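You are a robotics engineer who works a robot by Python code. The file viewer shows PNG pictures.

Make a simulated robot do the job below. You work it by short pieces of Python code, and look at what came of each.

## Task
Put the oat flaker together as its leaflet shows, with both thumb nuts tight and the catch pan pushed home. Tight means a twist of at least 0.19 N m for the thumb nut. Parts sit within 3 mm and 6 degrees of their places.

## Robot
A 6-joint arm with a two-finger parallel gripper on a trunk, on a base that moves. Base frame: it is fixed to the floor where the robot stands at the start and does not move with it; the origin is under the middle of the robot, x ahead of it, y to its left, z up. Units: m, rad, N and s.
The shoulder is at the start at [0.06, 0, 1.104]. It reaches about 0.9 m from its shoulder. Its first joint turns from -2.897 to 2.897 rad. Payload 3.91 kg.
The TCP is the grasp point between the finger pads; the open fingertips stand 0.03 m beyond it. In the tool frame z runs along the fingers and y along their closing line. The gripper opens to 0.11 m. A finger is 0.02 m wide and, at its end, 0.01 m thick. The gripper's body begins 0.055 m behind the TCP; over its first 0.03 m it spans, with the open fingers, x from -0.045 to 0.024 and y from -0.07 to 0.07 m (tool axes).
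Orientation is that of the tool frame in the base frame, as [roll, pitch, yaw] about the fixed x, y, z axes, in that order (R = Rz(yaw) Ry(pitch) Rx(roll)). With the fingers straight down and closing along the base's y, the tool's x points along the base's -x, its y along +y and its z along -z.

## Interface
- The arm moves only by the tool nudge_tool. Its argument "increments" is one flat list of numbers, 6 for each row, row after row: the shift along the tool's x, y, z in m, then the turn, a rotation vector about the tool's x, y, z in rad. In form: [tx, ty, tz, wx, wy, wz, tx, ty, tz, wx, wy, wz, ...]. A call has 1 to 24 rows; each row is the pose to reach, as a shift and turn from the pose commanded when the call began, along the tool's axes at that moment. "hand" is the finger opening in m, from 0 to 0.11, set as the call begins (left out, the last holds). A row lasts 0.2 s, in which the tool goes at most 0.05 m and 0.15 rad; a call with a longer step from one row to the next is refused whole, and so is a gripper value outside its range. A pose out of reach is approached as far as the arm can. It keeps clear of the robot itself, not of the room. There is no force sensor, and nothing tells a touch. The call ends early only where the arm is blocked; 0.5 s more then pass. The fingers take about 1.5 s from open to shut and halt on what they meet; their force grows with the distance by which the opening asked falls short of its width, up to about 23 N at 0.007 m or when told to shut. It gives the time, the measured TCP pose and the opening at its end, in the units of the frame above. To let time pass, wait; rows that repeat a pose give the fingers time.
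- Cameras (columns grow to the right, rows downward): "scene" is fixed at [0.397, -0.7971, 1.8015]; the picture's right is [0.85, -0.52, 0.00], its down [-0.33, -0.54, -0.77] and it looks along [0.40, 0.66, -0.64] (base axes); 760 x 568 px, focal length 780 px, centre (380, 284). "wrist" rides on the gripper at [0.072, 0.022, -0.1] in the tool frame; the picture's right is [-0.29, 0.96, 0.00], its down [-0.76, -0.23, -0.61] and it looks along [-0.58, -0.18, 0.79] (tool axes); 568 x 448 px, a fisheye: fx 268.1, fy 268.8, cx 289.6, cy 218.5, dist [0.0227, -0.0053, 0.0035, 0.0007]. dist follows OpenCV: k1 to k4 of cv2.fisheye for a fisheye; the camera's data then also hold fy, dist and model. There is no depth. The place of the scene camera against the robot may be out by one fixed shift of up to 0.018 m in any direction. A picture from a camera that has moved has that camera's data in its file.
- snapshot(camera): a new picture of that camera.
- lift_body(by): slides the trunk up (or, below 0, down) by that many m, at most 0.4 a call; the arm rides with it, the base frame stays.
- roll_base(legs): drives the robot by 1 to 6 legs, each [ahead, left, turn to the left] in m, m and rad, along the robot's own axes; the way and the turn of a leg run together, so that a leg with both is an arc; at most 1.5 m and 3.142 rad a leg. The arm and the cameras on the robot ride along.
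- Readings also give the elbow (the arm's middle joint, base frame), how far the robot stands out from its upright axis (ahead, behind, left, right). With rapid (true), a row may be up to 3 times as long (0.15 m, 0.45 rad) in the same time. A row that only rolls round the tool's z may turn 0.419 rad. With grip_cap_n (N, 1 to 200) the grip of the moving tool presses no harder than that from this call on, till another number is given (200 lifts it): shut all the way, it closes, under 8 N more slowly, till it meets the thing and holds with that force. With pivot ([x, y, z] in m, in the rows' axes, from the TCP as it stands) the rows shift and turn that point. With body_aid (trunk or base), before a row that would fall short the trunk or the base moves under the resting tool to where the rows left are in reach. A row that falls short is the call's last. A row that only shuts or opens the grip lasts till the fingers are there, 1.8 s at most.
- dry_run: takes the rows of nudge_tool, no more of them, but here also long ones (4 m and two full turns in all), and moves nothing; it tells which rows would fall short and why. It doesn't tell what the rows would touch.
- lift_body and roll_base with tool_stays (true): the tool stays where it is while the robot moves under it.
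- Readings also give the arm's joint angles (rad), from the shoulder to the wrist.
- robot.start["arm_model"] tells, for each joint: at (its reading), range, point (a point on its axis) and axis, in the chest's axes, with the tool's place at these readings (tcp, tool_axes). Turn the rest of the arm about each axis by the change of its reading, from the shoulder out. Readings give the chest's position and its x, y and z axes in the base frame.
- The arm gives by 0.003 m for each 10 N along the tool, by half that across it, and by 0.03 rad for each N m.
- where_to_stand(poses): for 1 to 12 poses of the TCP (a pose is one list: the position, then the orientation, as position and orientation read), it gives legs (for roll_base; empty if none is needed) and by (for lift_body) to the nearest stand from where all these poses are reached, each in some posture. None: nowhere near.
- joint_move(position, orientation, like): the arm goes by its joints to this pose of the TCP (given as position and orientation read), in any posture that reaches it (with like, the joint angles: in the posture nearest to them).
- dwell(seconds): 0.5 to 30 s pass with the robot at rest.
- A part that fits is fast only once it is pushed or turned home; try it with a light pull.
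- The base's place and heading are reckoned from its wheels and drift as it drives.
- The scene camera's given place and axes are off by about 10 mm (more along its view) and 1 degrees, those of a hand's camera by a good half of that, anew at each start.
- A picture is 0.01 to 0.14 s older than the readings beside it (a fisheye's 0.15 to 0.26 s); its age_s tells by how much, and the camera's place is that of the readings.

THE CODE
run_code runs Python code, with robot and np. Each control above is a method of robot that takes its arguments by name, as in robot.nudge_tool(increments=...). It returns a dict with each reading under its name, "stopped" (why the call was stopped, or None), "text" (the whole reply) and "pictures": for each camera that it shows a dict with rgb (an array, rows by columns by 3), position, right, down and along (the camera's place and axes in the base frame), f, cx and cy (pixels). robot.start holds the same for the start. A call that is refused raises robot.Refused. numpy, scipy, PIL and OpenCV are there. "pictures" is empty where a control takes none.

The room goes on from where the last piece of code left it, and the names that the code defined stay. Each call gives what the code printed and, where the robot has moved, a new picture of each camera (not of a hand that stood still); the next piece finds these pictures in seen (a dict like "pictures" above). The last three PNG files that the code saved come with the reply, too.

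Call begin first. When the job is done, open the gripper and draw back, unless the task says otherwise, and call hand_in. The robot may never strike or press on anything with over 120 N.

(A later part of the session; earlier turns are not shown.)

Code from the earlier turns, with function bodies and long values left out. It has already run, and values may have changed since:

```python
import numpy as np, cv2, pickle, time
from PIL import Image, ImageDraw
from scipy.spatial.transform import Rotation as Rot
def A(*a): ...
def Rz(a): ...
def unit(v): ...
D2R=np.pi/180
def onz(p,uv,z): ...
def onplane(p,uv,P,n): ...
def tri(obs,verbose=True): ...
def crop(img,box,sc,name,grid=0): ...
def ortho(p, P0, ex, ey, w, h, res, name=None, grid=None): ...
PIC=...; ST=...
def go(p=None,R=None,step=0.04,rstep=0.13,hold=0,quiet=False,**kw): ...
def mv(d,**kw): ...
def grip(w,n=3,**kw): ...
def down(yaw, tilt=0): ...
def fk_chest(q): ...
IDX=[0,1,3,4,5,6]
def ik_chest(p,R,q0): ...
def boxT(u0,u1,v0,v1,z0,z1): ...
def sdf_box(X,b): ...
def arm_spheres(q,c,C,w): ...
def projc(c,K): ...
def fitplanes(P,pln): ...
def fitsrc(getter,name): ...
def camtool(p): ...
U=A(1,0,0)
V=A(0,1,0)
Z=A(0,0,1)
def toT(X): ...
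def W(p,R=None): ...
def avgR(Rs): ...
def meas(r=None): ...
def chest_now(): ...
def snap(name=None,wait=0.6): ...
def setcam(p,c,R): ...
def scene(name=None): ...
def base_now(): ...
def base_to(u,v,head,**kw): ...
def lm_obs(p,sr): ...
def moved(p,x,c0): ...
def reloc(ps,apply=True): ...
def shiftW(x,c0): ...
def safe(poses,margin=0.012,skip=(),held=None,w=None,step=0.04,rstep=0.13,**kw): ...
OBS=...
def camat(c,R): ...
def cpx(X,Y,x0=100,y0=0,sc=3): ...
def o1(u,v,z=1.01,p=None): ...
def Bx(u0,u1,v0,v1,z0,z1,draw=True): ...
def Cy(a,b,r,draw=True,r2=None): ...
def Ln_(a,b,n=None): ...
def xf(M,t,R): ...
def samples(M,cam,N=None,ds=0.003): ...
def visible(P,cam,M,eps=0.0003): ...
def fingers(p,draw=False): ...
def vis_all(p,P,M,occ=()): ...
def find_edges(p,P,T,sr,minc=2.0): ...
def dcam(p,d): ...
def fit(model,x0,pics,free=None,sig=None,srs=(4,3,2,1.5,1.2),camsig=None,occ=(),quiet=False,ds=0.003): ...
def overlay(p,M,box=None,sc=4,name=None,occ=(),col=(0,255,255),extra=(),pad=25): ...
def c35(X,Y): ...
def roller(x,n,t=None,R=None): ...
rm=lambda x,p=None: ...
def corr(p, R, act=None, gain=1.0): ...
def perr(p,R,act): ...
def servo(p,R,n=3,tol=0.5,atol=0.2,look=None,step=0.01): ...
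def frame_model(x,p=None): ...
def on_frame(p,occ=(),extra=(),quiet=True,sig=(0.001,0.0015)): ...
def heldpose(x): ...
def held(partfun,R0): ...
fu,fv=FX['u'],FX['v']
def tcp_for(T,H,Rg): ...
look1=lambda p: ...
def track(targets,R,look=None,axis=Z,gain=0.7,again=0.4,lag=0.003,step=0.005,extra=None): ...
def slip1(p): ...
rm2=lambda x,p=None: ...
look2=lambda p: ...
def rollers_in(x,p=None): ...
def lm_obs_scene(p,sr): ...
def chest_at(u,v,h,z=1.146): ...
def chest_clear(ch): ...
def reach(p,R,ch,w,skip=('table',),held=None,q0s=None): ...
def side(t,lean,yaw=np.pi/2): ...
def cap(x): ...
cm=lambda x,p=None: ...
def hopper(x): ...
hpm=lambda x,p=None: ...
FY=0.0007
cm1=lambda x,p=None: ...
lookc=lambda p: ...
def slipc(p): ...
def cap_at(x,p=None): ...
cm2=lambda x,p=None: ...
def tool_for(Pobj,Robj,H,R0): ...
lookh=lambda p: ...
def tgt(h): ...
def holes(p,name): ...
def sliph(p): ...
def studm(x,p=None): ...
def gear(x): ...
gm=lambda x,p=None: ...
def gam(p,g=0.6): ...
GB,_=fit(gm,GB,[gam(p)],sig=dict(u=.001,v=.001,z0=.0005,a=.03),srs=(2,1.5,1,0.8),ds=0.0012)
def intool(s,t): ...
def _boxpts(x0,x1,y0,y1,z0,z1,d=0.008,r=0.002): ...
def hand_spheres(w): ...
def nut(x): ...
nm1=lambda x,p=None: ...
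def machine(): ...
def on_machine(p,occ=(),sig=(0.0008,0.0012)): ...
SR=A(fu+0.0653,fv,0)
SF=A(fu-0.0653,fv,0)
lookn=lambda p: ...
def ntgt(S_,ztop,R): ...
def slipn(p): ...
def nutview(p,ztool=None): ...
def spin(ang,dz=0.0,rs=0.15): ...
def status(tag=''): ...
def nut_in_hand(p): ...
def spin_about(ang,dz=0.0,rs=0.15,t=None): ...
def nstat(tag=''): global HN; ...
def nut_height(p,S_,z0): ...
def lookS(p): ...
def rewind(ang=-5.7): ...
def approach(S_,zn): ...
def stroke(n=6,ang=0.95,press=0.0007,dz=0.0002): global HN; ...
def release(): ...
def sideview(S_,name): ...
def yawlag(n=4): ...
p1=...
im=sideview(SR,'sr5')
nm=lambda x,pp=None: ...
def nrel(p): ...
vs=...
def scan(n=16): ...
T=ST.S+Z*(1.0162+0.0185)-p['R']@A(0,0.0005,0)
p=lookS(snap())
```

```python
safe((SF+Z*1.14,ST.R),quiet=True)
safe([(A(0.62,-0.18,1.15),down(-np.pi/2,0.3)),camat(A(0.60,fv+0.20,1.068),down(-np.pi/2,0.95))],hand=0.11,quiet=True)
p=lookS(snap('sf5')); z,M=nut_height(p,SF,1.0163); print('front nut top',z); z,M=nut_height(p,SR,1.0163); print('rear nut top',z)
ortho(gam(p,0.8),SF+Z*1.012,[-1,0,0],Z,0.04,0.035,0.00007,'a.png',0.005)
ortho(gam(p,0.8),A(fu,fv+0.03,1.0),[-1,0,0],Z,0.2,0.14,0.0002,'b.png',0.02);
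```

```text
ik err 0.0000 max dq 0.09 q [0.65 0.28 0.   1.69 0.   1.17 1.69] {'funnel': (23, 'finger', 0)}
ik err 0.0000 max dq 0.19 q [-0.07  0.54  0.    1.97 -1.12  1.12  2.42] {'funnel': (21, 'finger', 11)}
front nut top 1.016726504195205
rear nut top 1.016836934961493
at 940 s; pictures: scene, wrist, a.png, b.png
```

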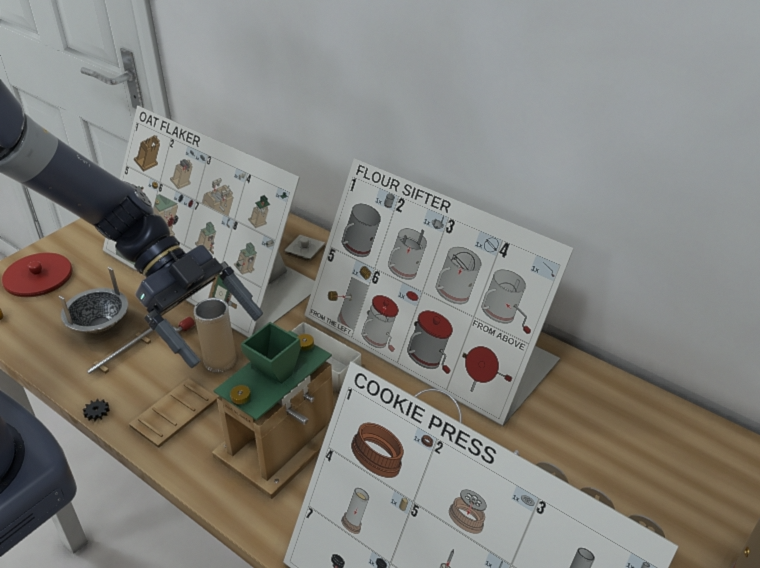

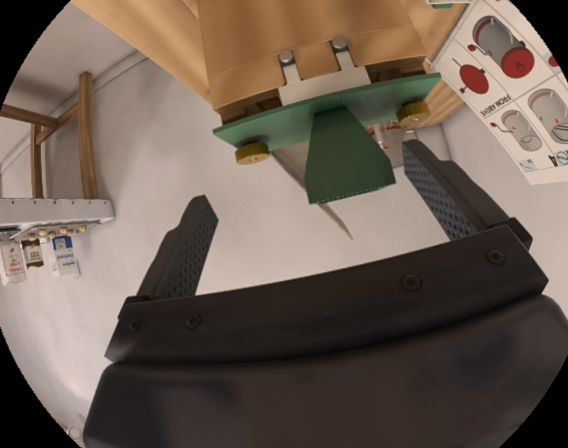

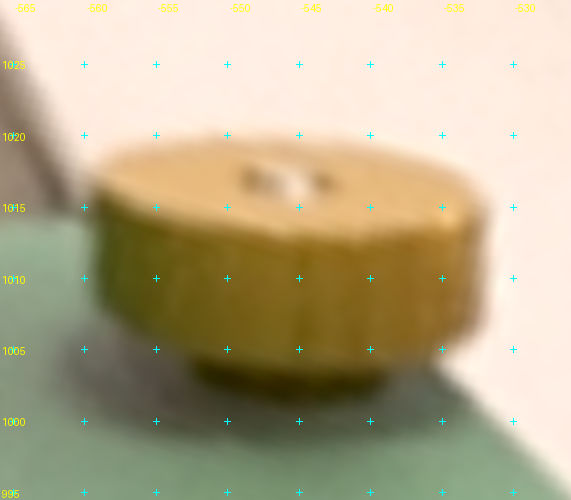

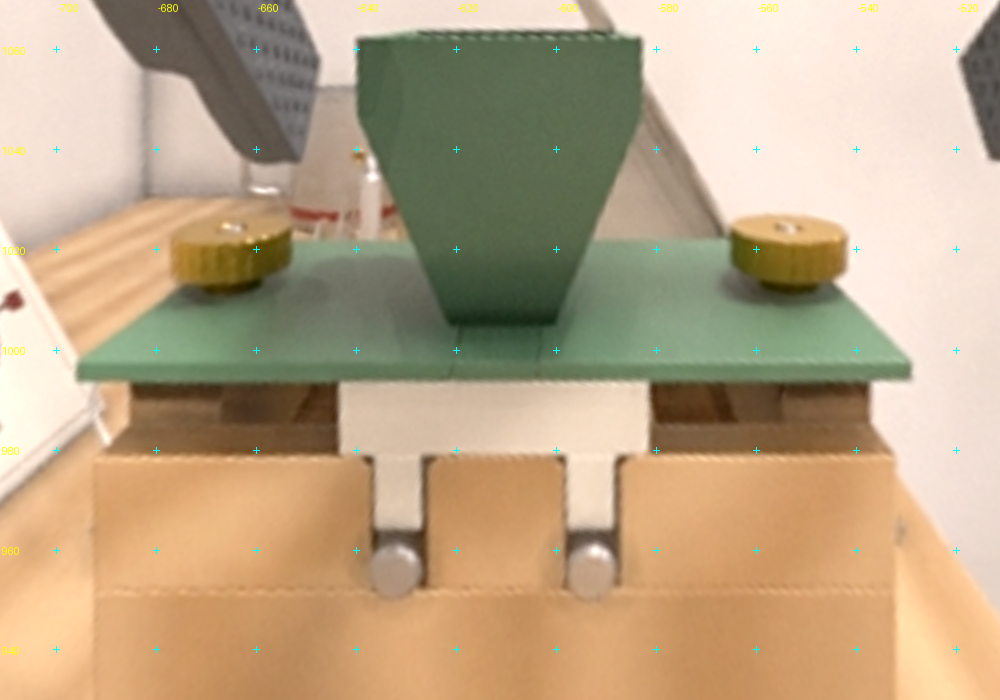

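View /workdir/runs/start0/La.png

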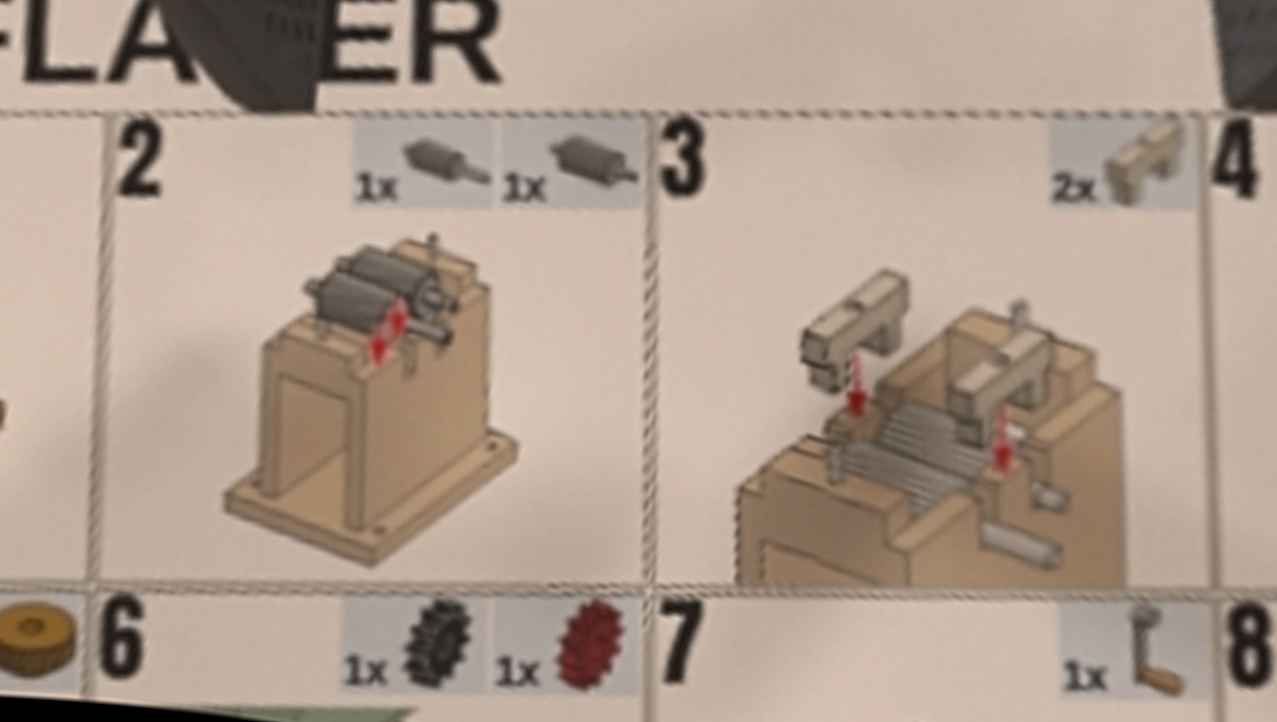

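View /workdir/runs/start0/Lc.png

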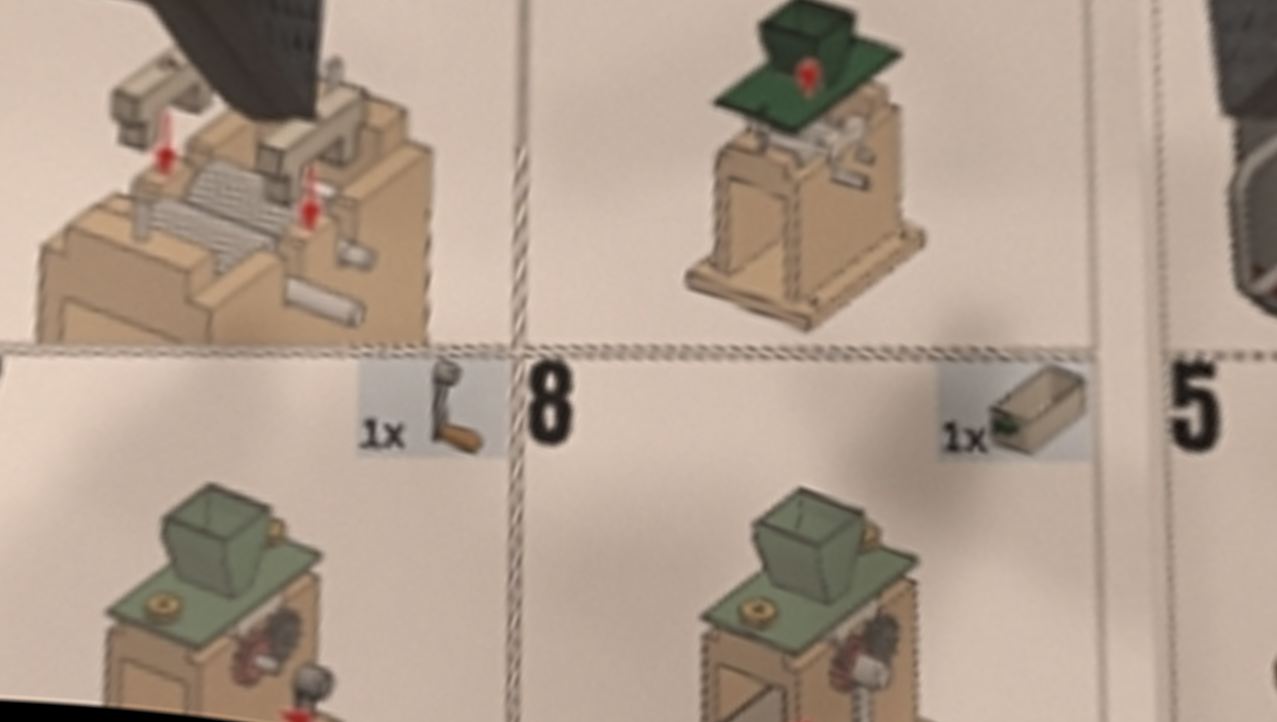

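View /workdir/runs/start0/Ld.png

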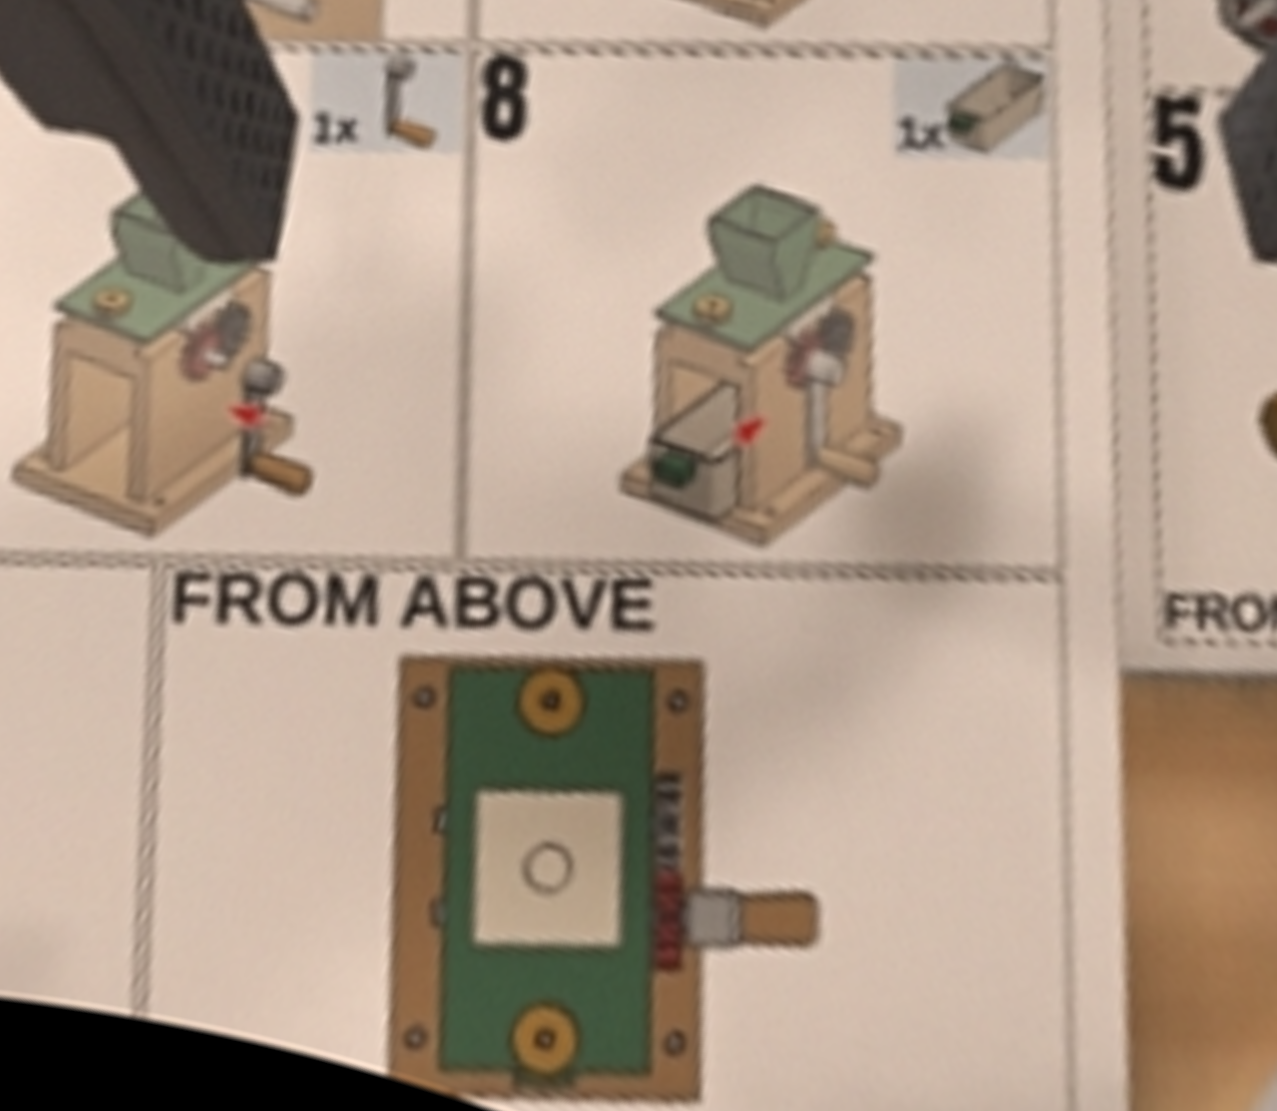

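View /workdir/runs/start0/Le.png

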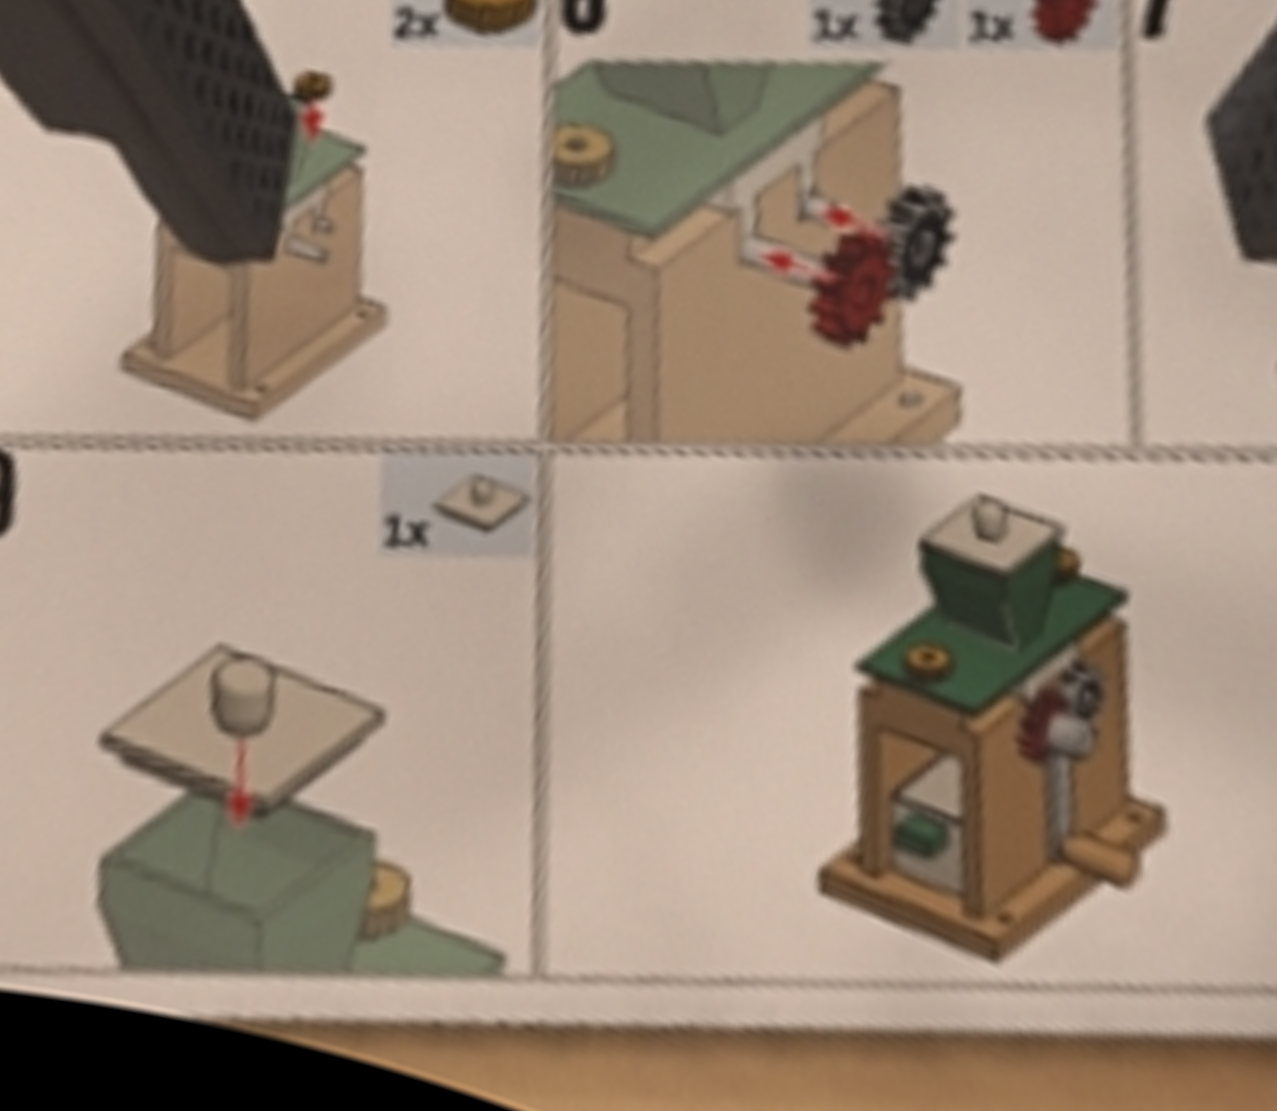

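```python
safe([(A(0.60,-0.20,1.16),down(-np.pi/2,0.2)),(A(0.60,-0.33,1.16),down(-np.pi/2,0.0)),(A(0.68,-0.46,1.16),down(-np.pi/2,0.0))],quiet=True)
p1=snap('ck1')
safe([(A(0.76,-0.42,1.16),down(-2.3,0.0))],quiet=True)
p2=snap('ck2')
crop(gam(p1,0.8),(0,0,568,330),2,'a.png',40); crop(gam(p2,0.8),(0,0,568,330),2,'b.png',40)
```

```text
ik err 0.0000 max dq 0.20 q [0.75 0.84 0.   0.77 0.   1.52 0.82] {'cook': (11, 'finger', 13), 'funnel': (25, 'finger', 0)}
Traceback (most recent call last):
  File "code125", line 1, in <module>
    safe([(A(0.60,-0.20,1.16),down(-np.pi/2,0.2)),(A(0.60,-0.33,1.16),down(-np.pi/2,0.0)),(A(0.68,-0.46,1.16),down(-np.pi/2,0.0))],quiet=True)
    ~~~~^^^^^^^^^^^^^^^^^^^^^^^^^^^^^^^^^^^^^^^^^^^^^^^^^^^^^^^^^^^^^^^^^^^^^^^^^^^^^^^^^^^^^^^^^^^^^^^^^^^^^^^^^^^^^^^^^^^^^^^^^^^^^^^^^^^^^^
Exception: unsafe path
at 940 s; pictures: none, as the robot has not moved
```

```python
safe([(A(0.60,-0.20,1.17),down(-np.pi/2,0.2)),(A(0.60,-0.33,1.19),down(-np.pi/2,0.0)),(A(0.68,-0.44,1.19),down(-np.pi/2,0.0))],quiet=True)
p1=snap('ck1')
safe([(A(0.73,-0.38,1.17),down(-2.4,0.0))],quiet=True)
p2=snap('ck2')
crop(gam(p1,0.8),(0,0,568,330),2,'a.png',40); crop(gam(p2,0.8),(0,0,568,330),2,'b.png',40)
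```

```text
ik err 0.0000 max dq 0.19 q [0.73 0.79 0.   0.78 0.   1.57 0.85] {'funnel': (26, 'finger', 0)}
ik err 0.0000 max dq 0.14 q [ 0.59  0.8   0.    0.82 -0.    1.52  1.81] {}
at 947 s; pictures: scene, wrist, a.png, b.png
```

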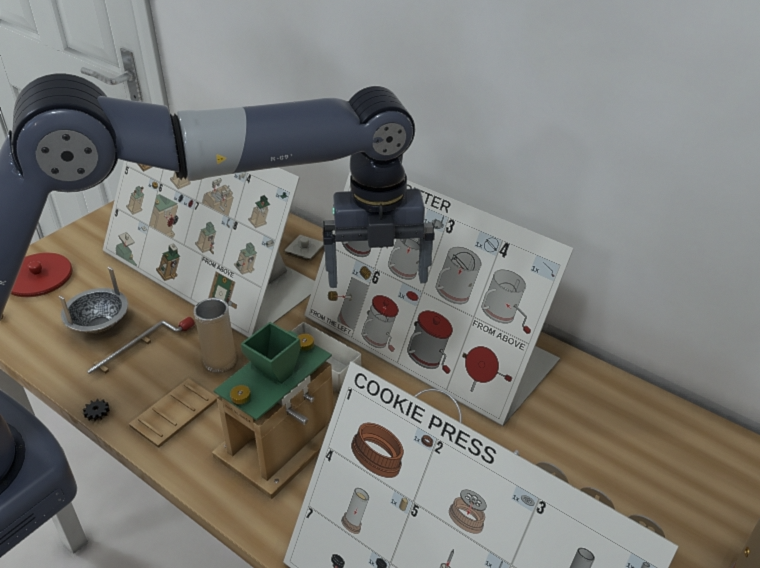

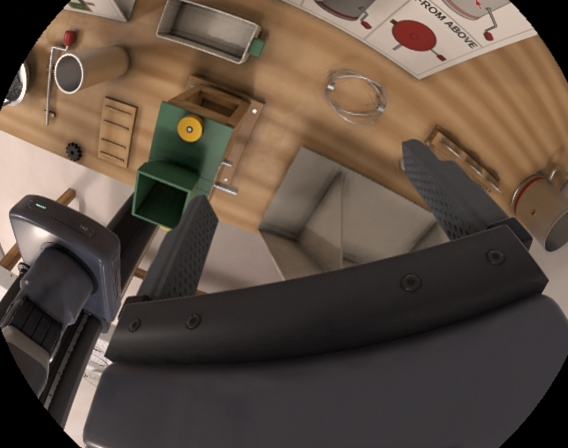

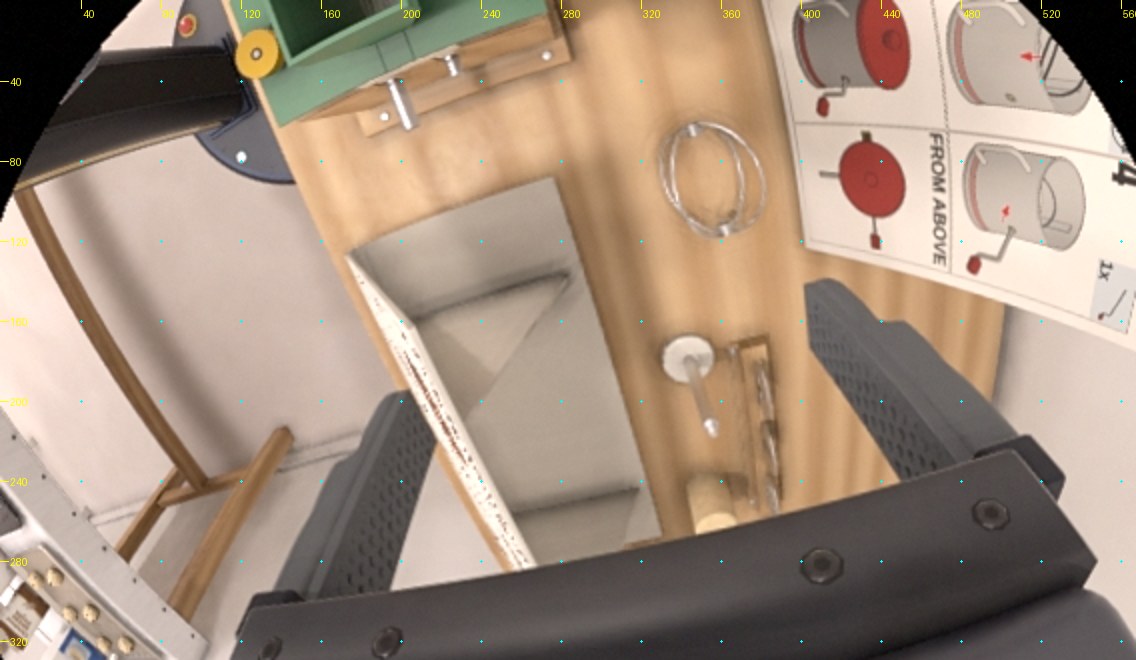

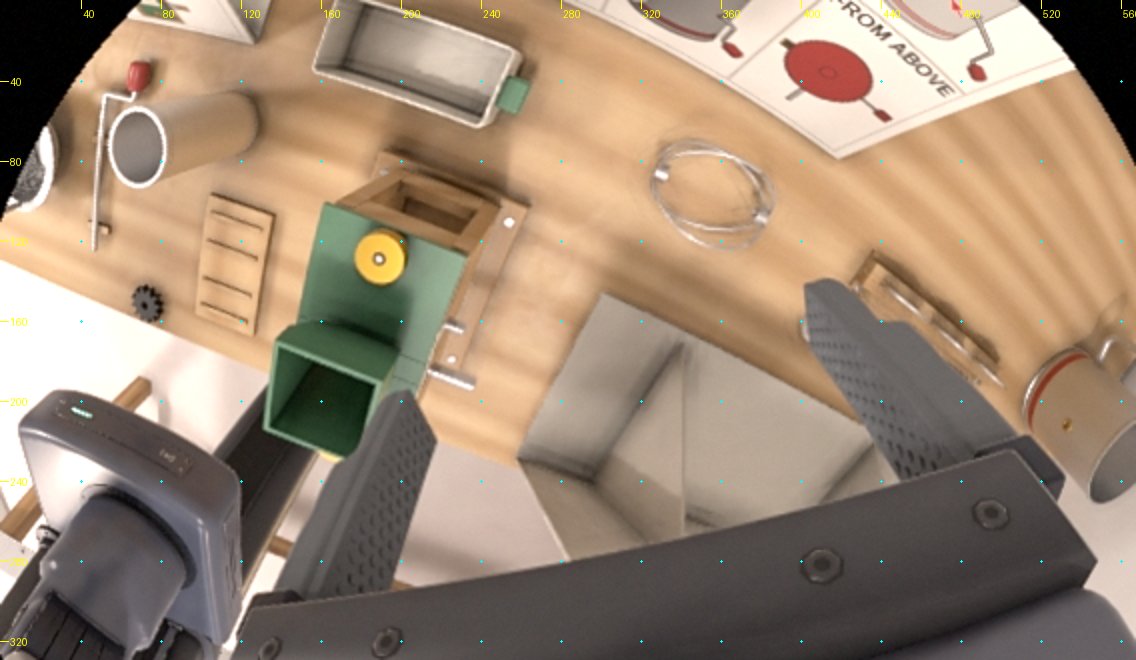

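```python
tri([(p1,(173,127)),(p2,(259,230))]); tri([(p1,(277,88)),(p2,(301,146))]); g=tri([(p1,(283,137)),(p2,(342,171))])
print(onz(p1,(173,127),0.853),onz(p1,(277,88),0.853),onz(p1,(283,137),0.853),onz(p2,(342,171),0.853))
vg=onz(p1,(283,137),0.853)[1]
print(onplane(p1,(233,209),(0,vg,0),V),onplane(p2,(342,268),(0,vg,0),V))
print(onplane(p2,(284,279),(0,-0.43,0),V),onplane(p1,(208,163),(0,-0.43,0),V))
```

```text
tri [ 0.4671 -0.4329  0.8651] [[0.3, 0.4], [-0.5, -0.1]]
tri [ 0.654  -0.4306  0.8583] [[-0.2, -0.4], [0.4, 0.1]]
tri [ 0.6361 -0.5228  0.8336] [[0.4, 0.6], [-0.7, -0.2]]
[ 0.4603 -0.4338  0.853 ] [ 0.6537 -0.432   0.853 ] [ 0.6382 -0.5151  0.853 ] [ 0.6433 -0.5161  0.853 ]
[ 0.5845 -0.5151  1.0455] [ 0.5917 -0.5151  1.0359]
[ 0.5992 -0.43    1.0909] [ 0.615  -0.43    1.1178]
at 947 s; pictures: none, as the robot has not moved
```

```python
src='''
def grasp_R(n,d,th):
    z=-np.cos(th)*d-np.sin(th)*n; x=np.cos(th)*n-np.sin(th)*d
    return np.array([x,np.cross(z,x),z]).T
def grasp_pose(O,n,d,th,c=0.007,h=0.001):
    R=grasp_R(n,d,th); return O+h*n-c*d-R@A(-0.010,FY,0.0295),R
def dphi(ph): return A(-np.cos(ph),0,np.sin(ph))
def iks(p,R,ch):
    """all elbow-up solutions"""
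    c,C=ch; l=C.T@(p-c); wv=C.T@(p-R[:,2]*0.205-c); a=-np.arctan2(wv[1],wv[0]-0.06); out=[]
    for q4,q5 in ((0,1),(1.5,1),(-1.5,1),(0,-1),(1.5,-1),(-1.5,-1)):
        for r in (-2,0,2):
            q,e=ik_chest(l,C.T@R,[a,0.7,0,1.5,q4,q5,r])
            if e<1e-4 and not any(np.abs(q-o).max()<0.05 for o in out): out.append(q)
            if len(out)>=2: return out
    return out
def mincl(q,ch,w,skip=(),nofinger=('frame',),held=None):
    L,N=arm_spheres(q,ch[0],ch[1],w); N=np.array(N); best=(9,'')
    if held is not None:
        p,R,_,_=fk_chest(q); H=np.array(held,float).copy(); H[:,:3]=(H[:,:3]@R.T+p)@ch[1].T+ch[0]; L=np.r_[L,H]; N=np.r_[N,['held']*len(H)]
    for n,b in OBS.items():
        if n in skip: continue
        d=sdf_box(L[:,:3],b)-L[:,3]
        if n in nofinger: d[(N=='finger')|(N=='held')]=9
        i=d.argmin()
        if d[i]<best[0]: best=(d[i],n+'/'+N[i])
    return best
'''
open('lib13.py','w').write(src); exec(compile(src,'lib13.py','exec'))
a_=A(0.641,-0.515,0.853); b_=A(0.579,-0.515,1.06); ez=unit(b_-a_); ex=np.cross(V,ez)
OBS['ckgus']=((a_+b_)/2-ex*0.012,np.array([ex,V,ez]).T,A(0.012,0.003,np.linalg.norm(b_-a_)/2))
OBS['ckgus2']=boxT(0.53,0.60,-0.518,-0.512,0.85,0.98)
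OBS['ckbase']=boxT(0.459,0.654,-0.86,-0.431,0.85,0.855)
print(ex)
SB=A(0.6293,-0.3283,0.9645); SRD=A(0.5936,-0.3283,0.9645)
import time; t0=time.time()
ch=chest_now()
for name,O,trav in (('black',SB,0.02),('red',SRD,0.04)):
  print(name)
  for th in (12,20,28,36,45):
    row=[]
    for ph in (0,20,40,60,80,100,120,140):
        P,R=grasp_pose(O,-V,dphi(ph*D2R),th*D2R); qs=iks(P,R,ch)
        if not qs: row.append('%3d: --'%ph); continue
        q=qs[0]; q2,e=ik_chest(ch[1].T@(P-V*trav-ch[0]),ch[1].T@R,q)
        c=min(mincl(q,ch,0.05),mincl(q2,ch,0.04)); row.append('%3d:%3.0f %s'%(ph,c[0]*1000,c[1]))
    print(th,' | '.join(row))
print(time.time()-t0)
```

```text
[ 0.958  -0.      0.2869]
black
12   0:-21 cook/cam |  20:-14 frame/hand |  40:  5 frame/hand |  60: -1 funnel/hand |  80:-18 cook/cam | 100: -1 funnel/hand | 120: 18 frame/hand | 140: --
20   0:-13 cook/cam |  20:-17 cook/cam |  40: -9 cook/cam |  60:-13 cook/cam |  80:-22 cook/hand | 100:  3 cook/hand | 120: 24 funnel/hand | 140: --
28   0:-25 cook/hand |  20:-13 cook/cam |  40:-22 cook/cam |  60:-26 cook/hand |  80:-39 cook/hand | 100: -3 cook/hand | 120: 26 funnel/finger | 140: --
36   0:-36 cook/hand |  20:-24 cook/hand |  40:-24 cook/hand |  60:-37 cook/hand |  80:-39 cook/hand | 100: -3 cook/hand | 120: 10 cook/fore | 140: --
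45   0:-35 cook/hand |  20:-39 cook/hand |  40:-39 cook/hand |  60:-35 cook/hand |  80:-42 cook/wrist | 100:-19 cook/fore | 120:-15 cook/fore | 140: --
red
12   0:  3 cook/hand |  20:  8 cook/hand |  40:  8 cook/hand |  60:  3 cook/hand |  80: -4 cook/hand | 100:-19 cook/hand | 120: -1 cook/hand | 140:  4 frame/hand
20   0: -6 cook/cam |  20: -2 cook/hand |  40: -2 cook/hand |  60: -6 cook/hand |  80:-16 cook/hand | 100:-33 cook/hand | 120: -4 cook/hand | 140:  6 frame/hand
28   0:-23 cook/cam |  20: -6 cook/cam |  40: -6 cook/hand |  60: -6 cook/hand |  80:-22 cook/hand | 100:-34 cook/hand | 120: -4 cook/hand | 140: --
36   0:-10 ckgus2/cam |  20:-23 cook/cam |  40:-19 cook/cam |  60:-18 cook/cam |  80:-29 cook/hand | 100:-33 cook/hand | 120: -4 cook/fore | 140: --
45   0:-19 cook/hand |  20:-12 cook/cam |  40: -9 cook/hand |  60:-20 cook/hand |  80:-39 cook/hand | 100:-47 cook/wrist | 120:-29 cook/fore | 140: --
30.475160121917725
at 947 s; pictures: none, as the robot has not moved
```

```python
t0=time.time()
for b in [(0.188,-0.06,0),(0.26,-0.2,0),(0.26,-0.35,0),(0.24,-0.5,0.3)]:
  ch=chest_at(*b); print('base',b,chest_clear(ch))
  for th in (20,25):
    row=[]
    for ph in (125,130,135):
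        P,R=grasp_pose(SB,-V,dphi(ph*D2R),th*D2R); qs=iks(P,R,ch)
        if not qs: row.append('%3d: --'%ph); continue
        for q in qs:
            q2,e=ik_chest(ch[1].T@(P-V*0.02-ch[0]),ch[1].T@R,q)
            c=min(mincl(q,ch,0.05),mincl(q2,ch,0.04)); row.append('%3d:%3.0f %s %s'%(ph,c[0]*1000,c[1],np.round(q[IDX],1)))
    print(th,'\n   '.join(row))
print('pick')
O=A(GB['u'],GB['v'],0.851)
for b in [(0.188,-0.06,0),(0.188,-0.3,0),(0.0,-0.06,0),(-0.1,-0.2,0),(0.1,-0.35,0.3)]:
  ch=chest_at(*b); print('base',b)
  for al in (-60,-30,0,30,60):
    d=Rz(al*D2R)@(-U); P,R=grasp_pose(O,Z,d,22*D2R)
    for q in iks(P,R,ch):
        c=mincl(q,ch,0.05,skip=('gearB',),nofinger=('table',)); print('  ',al,'%3.0f %s'%(c[0]*1000,c[1]),np.round(q[IDX],2),np.round(P-R[:,2]*0.205,3))
print(time.time()-t0)
```

```text
base (0.188, -0.06, 0) (np.float64(0.09593532679903907), 'table')
20 125: 23 frame/hand [ 0.6  1.2  0.8 -0.   1.8 -2.1]
   130: 20 frame/hand [ 0.6  1.2  0.8 -0.1  1.9 -2. ]
   135: 17 frame/hand [ 0.6  1.3  0.7 -0.1  2.  -2. ]
25 125: 24 funnel/finger [ 0.6  1.2  0.8  0.   1.9 -2.1]
   130: 22 frame/hand [ 0.6  1.3  0.7 -0.   2.  -2. ]
   135: --
base (0.26, -0.2, 0) (np.float64(0.04928924880527995), 'table')
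20 125: 23 frame/hand [ 0.5  0.9  1.5  0.1  1.5 -2. ]
   130: 20 frame/hand [ 0.5  0.9  1.4  0.   1.6 -1.9]
   135: 17 frame/hand [ 0.4  1.   1.4  0.   1.6 -1.9]
25 125: 24 funnel/finger [ 0.5  0.9  1.4  0.1  1.5 -2. ]
   130: 22 frame/hand [ 0.5  1.   1.4  0.1  1.6 -1.9]
   135: 20 frame/hand [ 0.5  1.   1.3  0.1  1.7 -1.9]
base (0.26, -0.35, 0) (np.float64(0.04928924880527995), 'table')
20 125: 23 frame/hand [ 0.2  0.8  1.6  0.3  1.3 -1.8]
   130: 20 frame/hand [ 0.2  0.9  1.6  0.3  1.4 -1.7]
   135: 17 frame/hand [ 0.1  0.9  1.5  0.2  1.5 -1.7]
25 125: 24 funnel/finger [ 0.2  0.8  1.6  0.3  1.4 -1.8]
   125: 24 funnel/finger [ 0.2  0.8  1.6 -2.8 -1.4  1.3]
   130: 22 frame/hand [ 0.2  0.9  1.6  0.3  1.4 -1.8]
   130: 22 frame/hand [ 0.2  0.9  1.6 -2.8 -1.4  1.4]
   135: 20 frame/hand [ 0.2  0.9  1.5  0.3  1.5 -1.7]
   135: 20 frame/hand [ 0.2  0.9  1.5 -2.8 -1.5  1.4]
base (0.24, -0.5, 0.3) (np.float64(0.053045171660511245), 'table')
20 125: 23 frame/hand [ 0.2  0.9  1.6  0.4  1.3 -1.6]
   125: 23 frame/hand [ 0.2  0.9  1.6 -2.7 -1.3  1.6]
   130: 20 frame/hand [ 0.2  0.9  1.5  0.4  1.4 -1.5]
   130: 20 frame/hand [ 0.2  0.9  1.5 -2.7 -1.4  1.6]
   135: 17 frame/hand [ 0.2  1.   1.4  0.4  1.5 -1.5]
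   135: 17 frame/hand [ 0.2  1.   1.4 -2.7 -1.5  1.6]
25 125: 24 funnel/finger [ 0.2  0.9  1.6  0.5  1.3 -1.6]
   125: 24 funnel/finger [ 0.2  0.9  1.6 -2.6 -1.3  1.5]
   130: 22 frame/hand [ 0.2  0.9  1.5  0.5  1.4 -1.6]
   130: 22 frame/hand [ 0.2  0.9  1.5 -2.6 -1.4  1.6]
   135: 20 frame/hand [ 0.2  1.   1.5  0.5  1.5 -1.5]
   135: 20 frame/hand [ 0.2  1.   1.5 -2.6 -1.5  1.6]
pick
base (0.188, -0.06, 0)
   -60   1 table/hand [-1.09  1.29  2.01 -1.07  1.11  0.15] [0.369 0.17  0.949]
   -60   1 table/hand [-1.09  1.29  2.01  2.07 -1.11 -3.  ] [0.369 0.17  0.949]
   -30  22 table/hand [-1.29  1.44  2.23 -1.57  1.12  0.58] [0.293 0.094 0.949]
   -30  22 table/hand [-1.29  1.44  2.23  1.57 -1.12 -2.56] [0.293 0.094 0.949]
   0  31 tray/finger [-1.25  1.81  2.39 -2.06  1.64  0.97] [ 0.265 -0.009  0.949]
   0  31 tray/finger [-1.25  1.81  2.39  1.08 -1.64 -2.17] [ 0.265 -0.009  0.949]
   30  22 table/hand [ 0.87  1.75  2.37  1.99  1.5  -0.96] [ 0.292 -0.112  0.949]
   30  22 table/hand [ 0.87  1.75  2.37 -1.16 -1.5   2.18] [ 0.292 -0.112  0.949]
   60   2 table/hand [ 0.82  1.41  2.2   1.49  1.1  -0.51] [ 0.368 -0.188  0.949]
   60   2 table/hand [ 0.82  1.41  2.2  -1.65 -1.1   2.63] [ 0.368 -0.188  0.949]
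base (0.188, -0.3, 0)
   -60   1 table/hand [-1.32  1.34  1.29 -0.71  1.57 -0.35] [0.369 0.17  0.949]
   -60   1 table/hand [-1.32  1.34  1.29  2.44 -1.57  2.79] [0.369 0.17  0.949]
   -30  22 table/hand [-1.46  1.27  1.61 -1.08  1.3  -0.25] [0.293 0.094 0.949]
   -30  22 table/hand [-1.46  1.27  1.61  2.06 -1.3   2.89] [0.293 0.094 0.949]
   0  31 tray/finger [-1.51  1.27  1.92 -1.65  1.19  0.05] [ 0.265 -0.009  0.949]
   30  22 table/hand [-1.34  1.37  2.17 -2.4   1.47  0.29] [ 0.292 -0.112  0.949]
   30  22 table/hand [-1.34  1.37  2.17  0.75 -1.47 -2.85] [ 0.292 -0.112  0.949]
   60   2 table/hand [-0.75  1.43  2.23 -0.27 -1.69  3.  ] [ 0.368 -0.188  0.949]
base (0.0, -0.06, 0)
   -60   1 table/hand [-0.64  1.27  1.65 -1.37  1.22 -0.24] [0.369 0.17  0.949]
   -60   1 table/hand [-0.64  1.27  1.65  1.77 -1.22  2.9 ] [0.369 0.17  0.949]
   -30  22 table/hand [-0.59  1.27  1.96 -2.06  1.23  0.08] [0.293 0.094 0.949]
   30  22 table/hand [ 0.22  1.31  2.06  2.44  1.36 -0.16] [ 0.292 -0.112  0.949]
   30  22 table/hand [ 0.22  1.31  2.06 -0.7  -1.36  2.98] [ 0.292 -0.112  0.949]
   60   2 table/hand [0.39 1.26 1.81 1.67 1.18 0.08] [ 0.368 -0.188  0.949]
base (-0.1, -0.2, 0)
   -60   1 table/hand [-0.74  1.44  1.   -1.16  1.41 -0.7 ] [0.369 0.17  0.949]
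   -60   1 table/hand [-0.74  1.44  1.    1.98 -1.41  2.45] [0.369 0.17  0.949]
   -30  22 table/hand [-0.72  1.3   1.44 -1.72  1.09 -0.42] [0.293 0.094 0.949]
   -30  22 table/hand [-0.72  1.3   1.44  1.43 -1.09  2.72] [0.293 0.094 0.949]
   0  31 tray/finger [-0.56  1.26  1.72 -2.54  1.06 -0.1 ] [ 0.265 -0.009  0.949]
   60   2 table/hand [-0.03  1.28  1.57  2.    1.05  0.29] [ 0.368 -0.188  0.949]
   60   2 table/hand [-0.03  1.28  1.57 -1.14 -1.05 -2.86] [ 0.368 -0.188  0.949]
base (0.1, -0.35, 0.3)
   -60   1 table/hand [-0.87  1.43  1.03 -0.83  1.63 -0.53] [0.369 0.17  0.949]
   -60   1 table/hand [-0.87  1.43  1.03  2.31 -1.63  2.61] [0.369 0.17  0.949]
   -30  22 table/hand [-0.96  1.31  1.43 -1.22  1.3  -0.41] [0.293 0.094 0.949]
   -30  22 table/hand [-0.96  1.31  1.43  1.92 -1.3   2.73] [0.293 0.094 0.949]
   0  31 tray/finger [-0.95  1.26  1.78 -1.85  1.16 -0.1 ] [ 0.265 -0.009  0.949]
   30  22 table/hand [-0.72  1.29  2.01 -2.67  1.33  0.08] [ 0.292 -0.112  0.949]
   60   2 table/hand [-0.3   1.29  2.02  2.72  1.34 -0.08] [ 0.368 -0.188  0.949]
22.391521215438843
at 947 s; pictures: none, as the robot has not moved
```

```python
safe([(A(0.66,-0.25,1.22),down(-1.4)),(A(0.58,0.02,1.26),down(0,0.1))],quiet=True)
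base_to(0.19,-0.30,0.0)
p=snap('b2'); reloc([p]); p=snap(); pm=on_machine(p,sig=(0.003,0.003)); print('machine corr',(pm['tcp']-p['tcp'])*1000,Rot.from_matrix(pm['R']@p['R'].T).as_rotvec()/D2R, base_now())
```

```text
ik err 0.0000 max dq 0.11 q [-0.26  0.04  0.    1.58 -0.03  1.42  0.26] {}
base [ 0.1916 -0.2981 -0.0003] tcp [ 0.5805 -0.22    1.2616] None t 954.0
reloc mm [1.008  1.9466] deg -0.0983482170845519 n [65] med px 0.10878165854305166
machine corr [-0.6426 -0.1257  0.8827] [ 0.0539 -0.1113 -0.0922] [ 0.1924 -0.2957 -0.002 ]
at 955 s; pictures: scene, wrist
```

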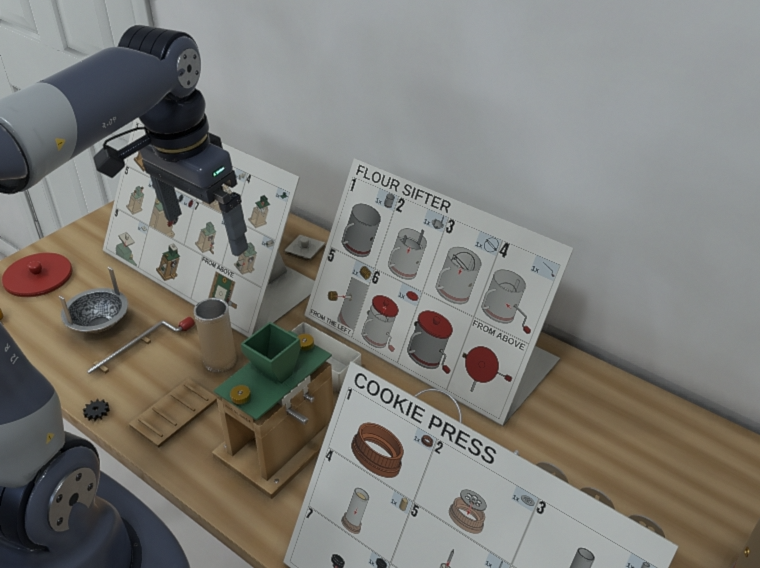

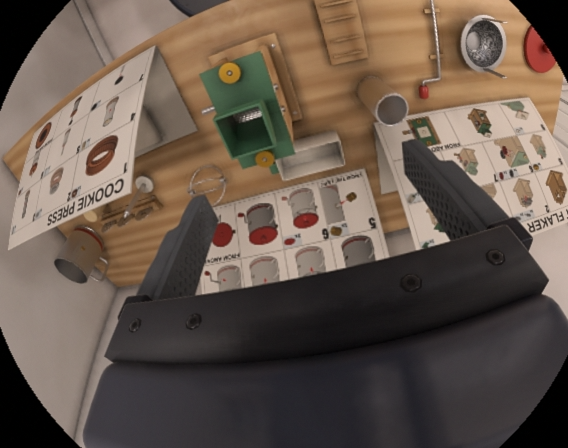

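```python
src='''
def qnow(): return np.array(ST.last['joint angles'])
def ikw(P,R,q0,ch=None):
    c,C=ch or chest_now(); q0=np.array(q0,float)
    if len(q0)==6: q0=np.insert(q0,2,0)
    q,e=ik_chest(C.T@(P-c),C.T@R,q0); assert e<1e-4,'no ik %g'%e
    return q
def jposes(qs,q0=None):
    c,C=chest_now(); q=ikw(ST.p,ST.R,qnow()) if q0 is None else q0; out=[]
    for q1 in qs:
        n=max(1,int(np.ceil(np.abs(q1-q).max()/0.06)))
        for i in range(1,n+1):
            p,R,_,_=fk_chest(q+(q1-q)*i/n); out.append((C@p+c,C@Rot.from_matrix(R).as_matrix()))
        q=q1
    # thin out to rows of at most 0.04 m / 0.13 rad
    rows=[]; p0,R0=ST.p,ST.R
    for i,(p,R) in enumerate(out):
        if i+1<len(out) and np.linalg.norm(out[i+1][0]-p0)<0.04 and Rot.from_matrix(R0.T@out[i+1][1]).magnitude()<0.13: continue
        rows.append((p,R)); p0,R0=p,R
    return rows
def jgo(targets,**kw):
    """targets: list of (P,R,q guess)"""
    qs=[ikw(P,R,q0) for P,R,q0 in targets]; rows=jposes(qs); rows[-1]=(np.array(targets[-1][0],float),targets[-1][1])
    return safe(rows,**kw)
'''
open('lib14.py','w').write(src); exec(compile(src,'lib14.py','exec'))
TH=22*D2R; dG=Rz(-30*D2R)@(-U); O=A(GB['u'],GB['v'],0.851); PG,RG=grasp_pose(O,Z,dG,TH)
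qg=[-1.46,1.27,1.61,-1.08,1.3,-0.25]
jgo([(PG+Z*0.25+dG*0.04,RG,qg),(PG+Z*0.06+dG*0.03,RG,qg)],hand=0.055)
p=snap('gp1'); GB2,_=fit(gm,GB,[p],sig=dict(u=.003,v=.003,a=.05)); overlay(gam(p),gm(GB2),name='a.png',pad=50)
```

```text
ik err 0.0000 max dq 0.09 q [-1.54  1.11  0.    1.66 -0.99  1.38 -0.33] {}
 t 961.7 p [0.4329 0.0148 0.9324] err mm [1.3 0.5 0.1] deg [ 0.  -0.  -0.2] w 0.0548 q [-1.53  1.11  0.    1.66 -0.99  1.37 -0.33] 
fit n 182 med px 0.22 u=0.4717(0.0001) v=-0.0096(0.0001) a=0.2611(0.0040)
at 962 s; pictures: scene, wrist, a.png
```

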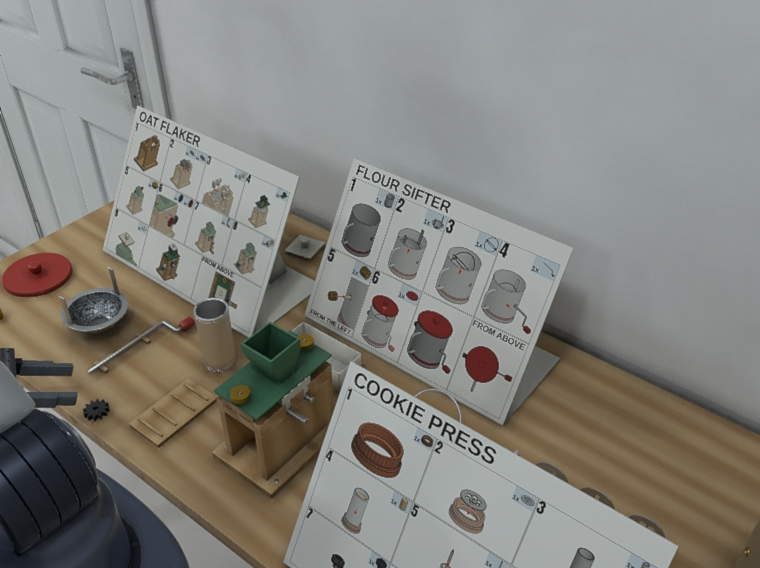

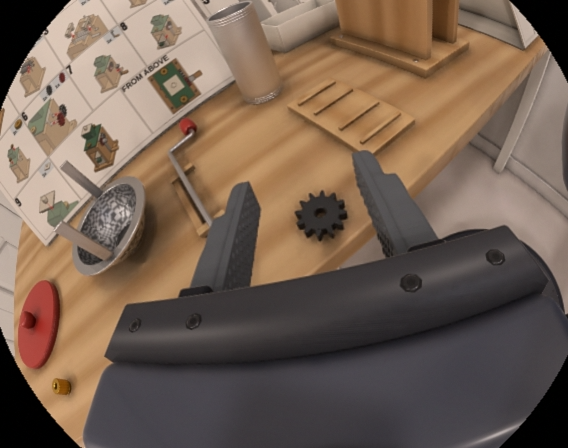

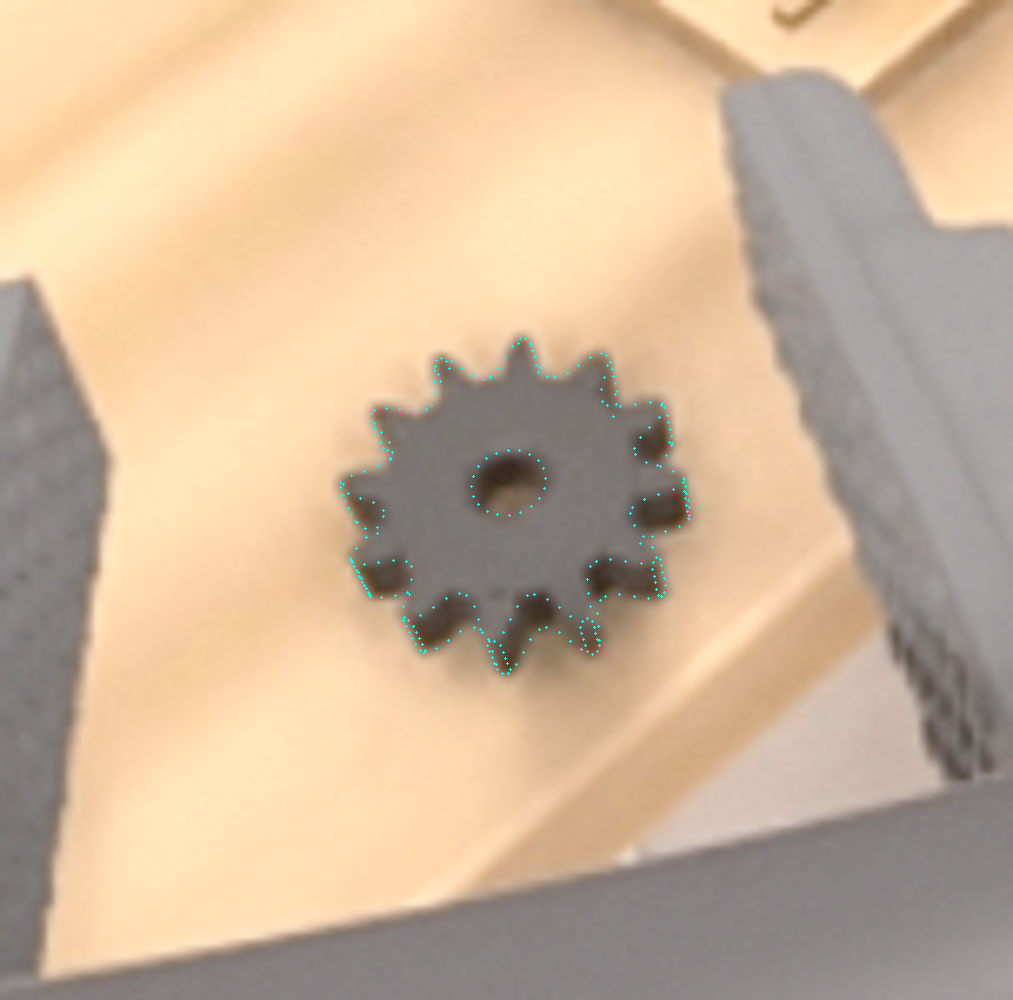

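```python
O=A(GB2['u'],GB2['v'],0.8505); PG,RG=grasp_pose(O,Z,dG,TH,c=0.0075)
safe((PG+Z*0.025,RG),margin=0.005,skip=('gearB',),step=0.02)
p=snap('gp2'); GB3,_=fit(gm,GB2,[PIC['gp1'],p],sig=dict(u=.003,v=.003,a=.05,z0=0.002)); ST.pic=p
def grel(p,G0=None):
    x,_=fit(gm,G0 or GB3,[p],sig=dict(u=.002,v=.002,a=.03,z0=.002),quiet=True,srs=(2,1.2,1)); return 'gear %.4f %.4f z0 %.4f a %.3f corner z %.4f'%(x['u'],x['v'],x['z0'],x['a'],(p['tcp']+p['R']@A(-0.01,0,0.0295))[2])
track([PG+Z*h for h in (0.014,0.007,0.003)],RG,extra=grel)
crop(gam(ST.pic,0.5),(220,110,400,260),6,'a.png')
```

```text
ik err 0.0000 max dq 0.03 q [-1.47  1.2   0.    1.66 -1.07  1.31 -0.26] {'table': (25, 'finger', 2)}
 t 963.5 p [ 0.4576 -0.0001  0.8966] err mm [-0.4  0.8 -0.2] deg [ 0.   0.1 -0.2] w 0.0548 q [-1.47  1.2   0.    1.66 -1.06  1.31 -0.26] 
fit n 360 med px 0.30 u=0.4712(0.0002) v=-0.0097(0.0001) a=0.2606(0.0026) z0=0.8512(0.0003)
  at [ 0.4581 -0.001   0.8858] err [-0.15  0.64  0.17] [ 0.06  0.08 -0.12] w 0.0548 gear 0.4708 -0.0091 z0 0.8514 a 0.259 corner z 0.8656
  at [ 0.4581 -0.001   0.8788] err [-0.59 -0.92  1.34] [ 0.04  0.06 -0.16] w 0.0548 gear 0.4709 -0.0097 z0 0.8518 a 0.261 corner z 0.8598
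  at [ 0.4581 -0.001   0.8748] err [ 1.02 -0.11 -0.09] [-0.    0.09 -0.14] w 0.0548 gear 0.4709 -0.0095 z0 0.8513 a 0.261 corner z 0.8544
at 968 s; pictures: scene, wrist, a.png
```

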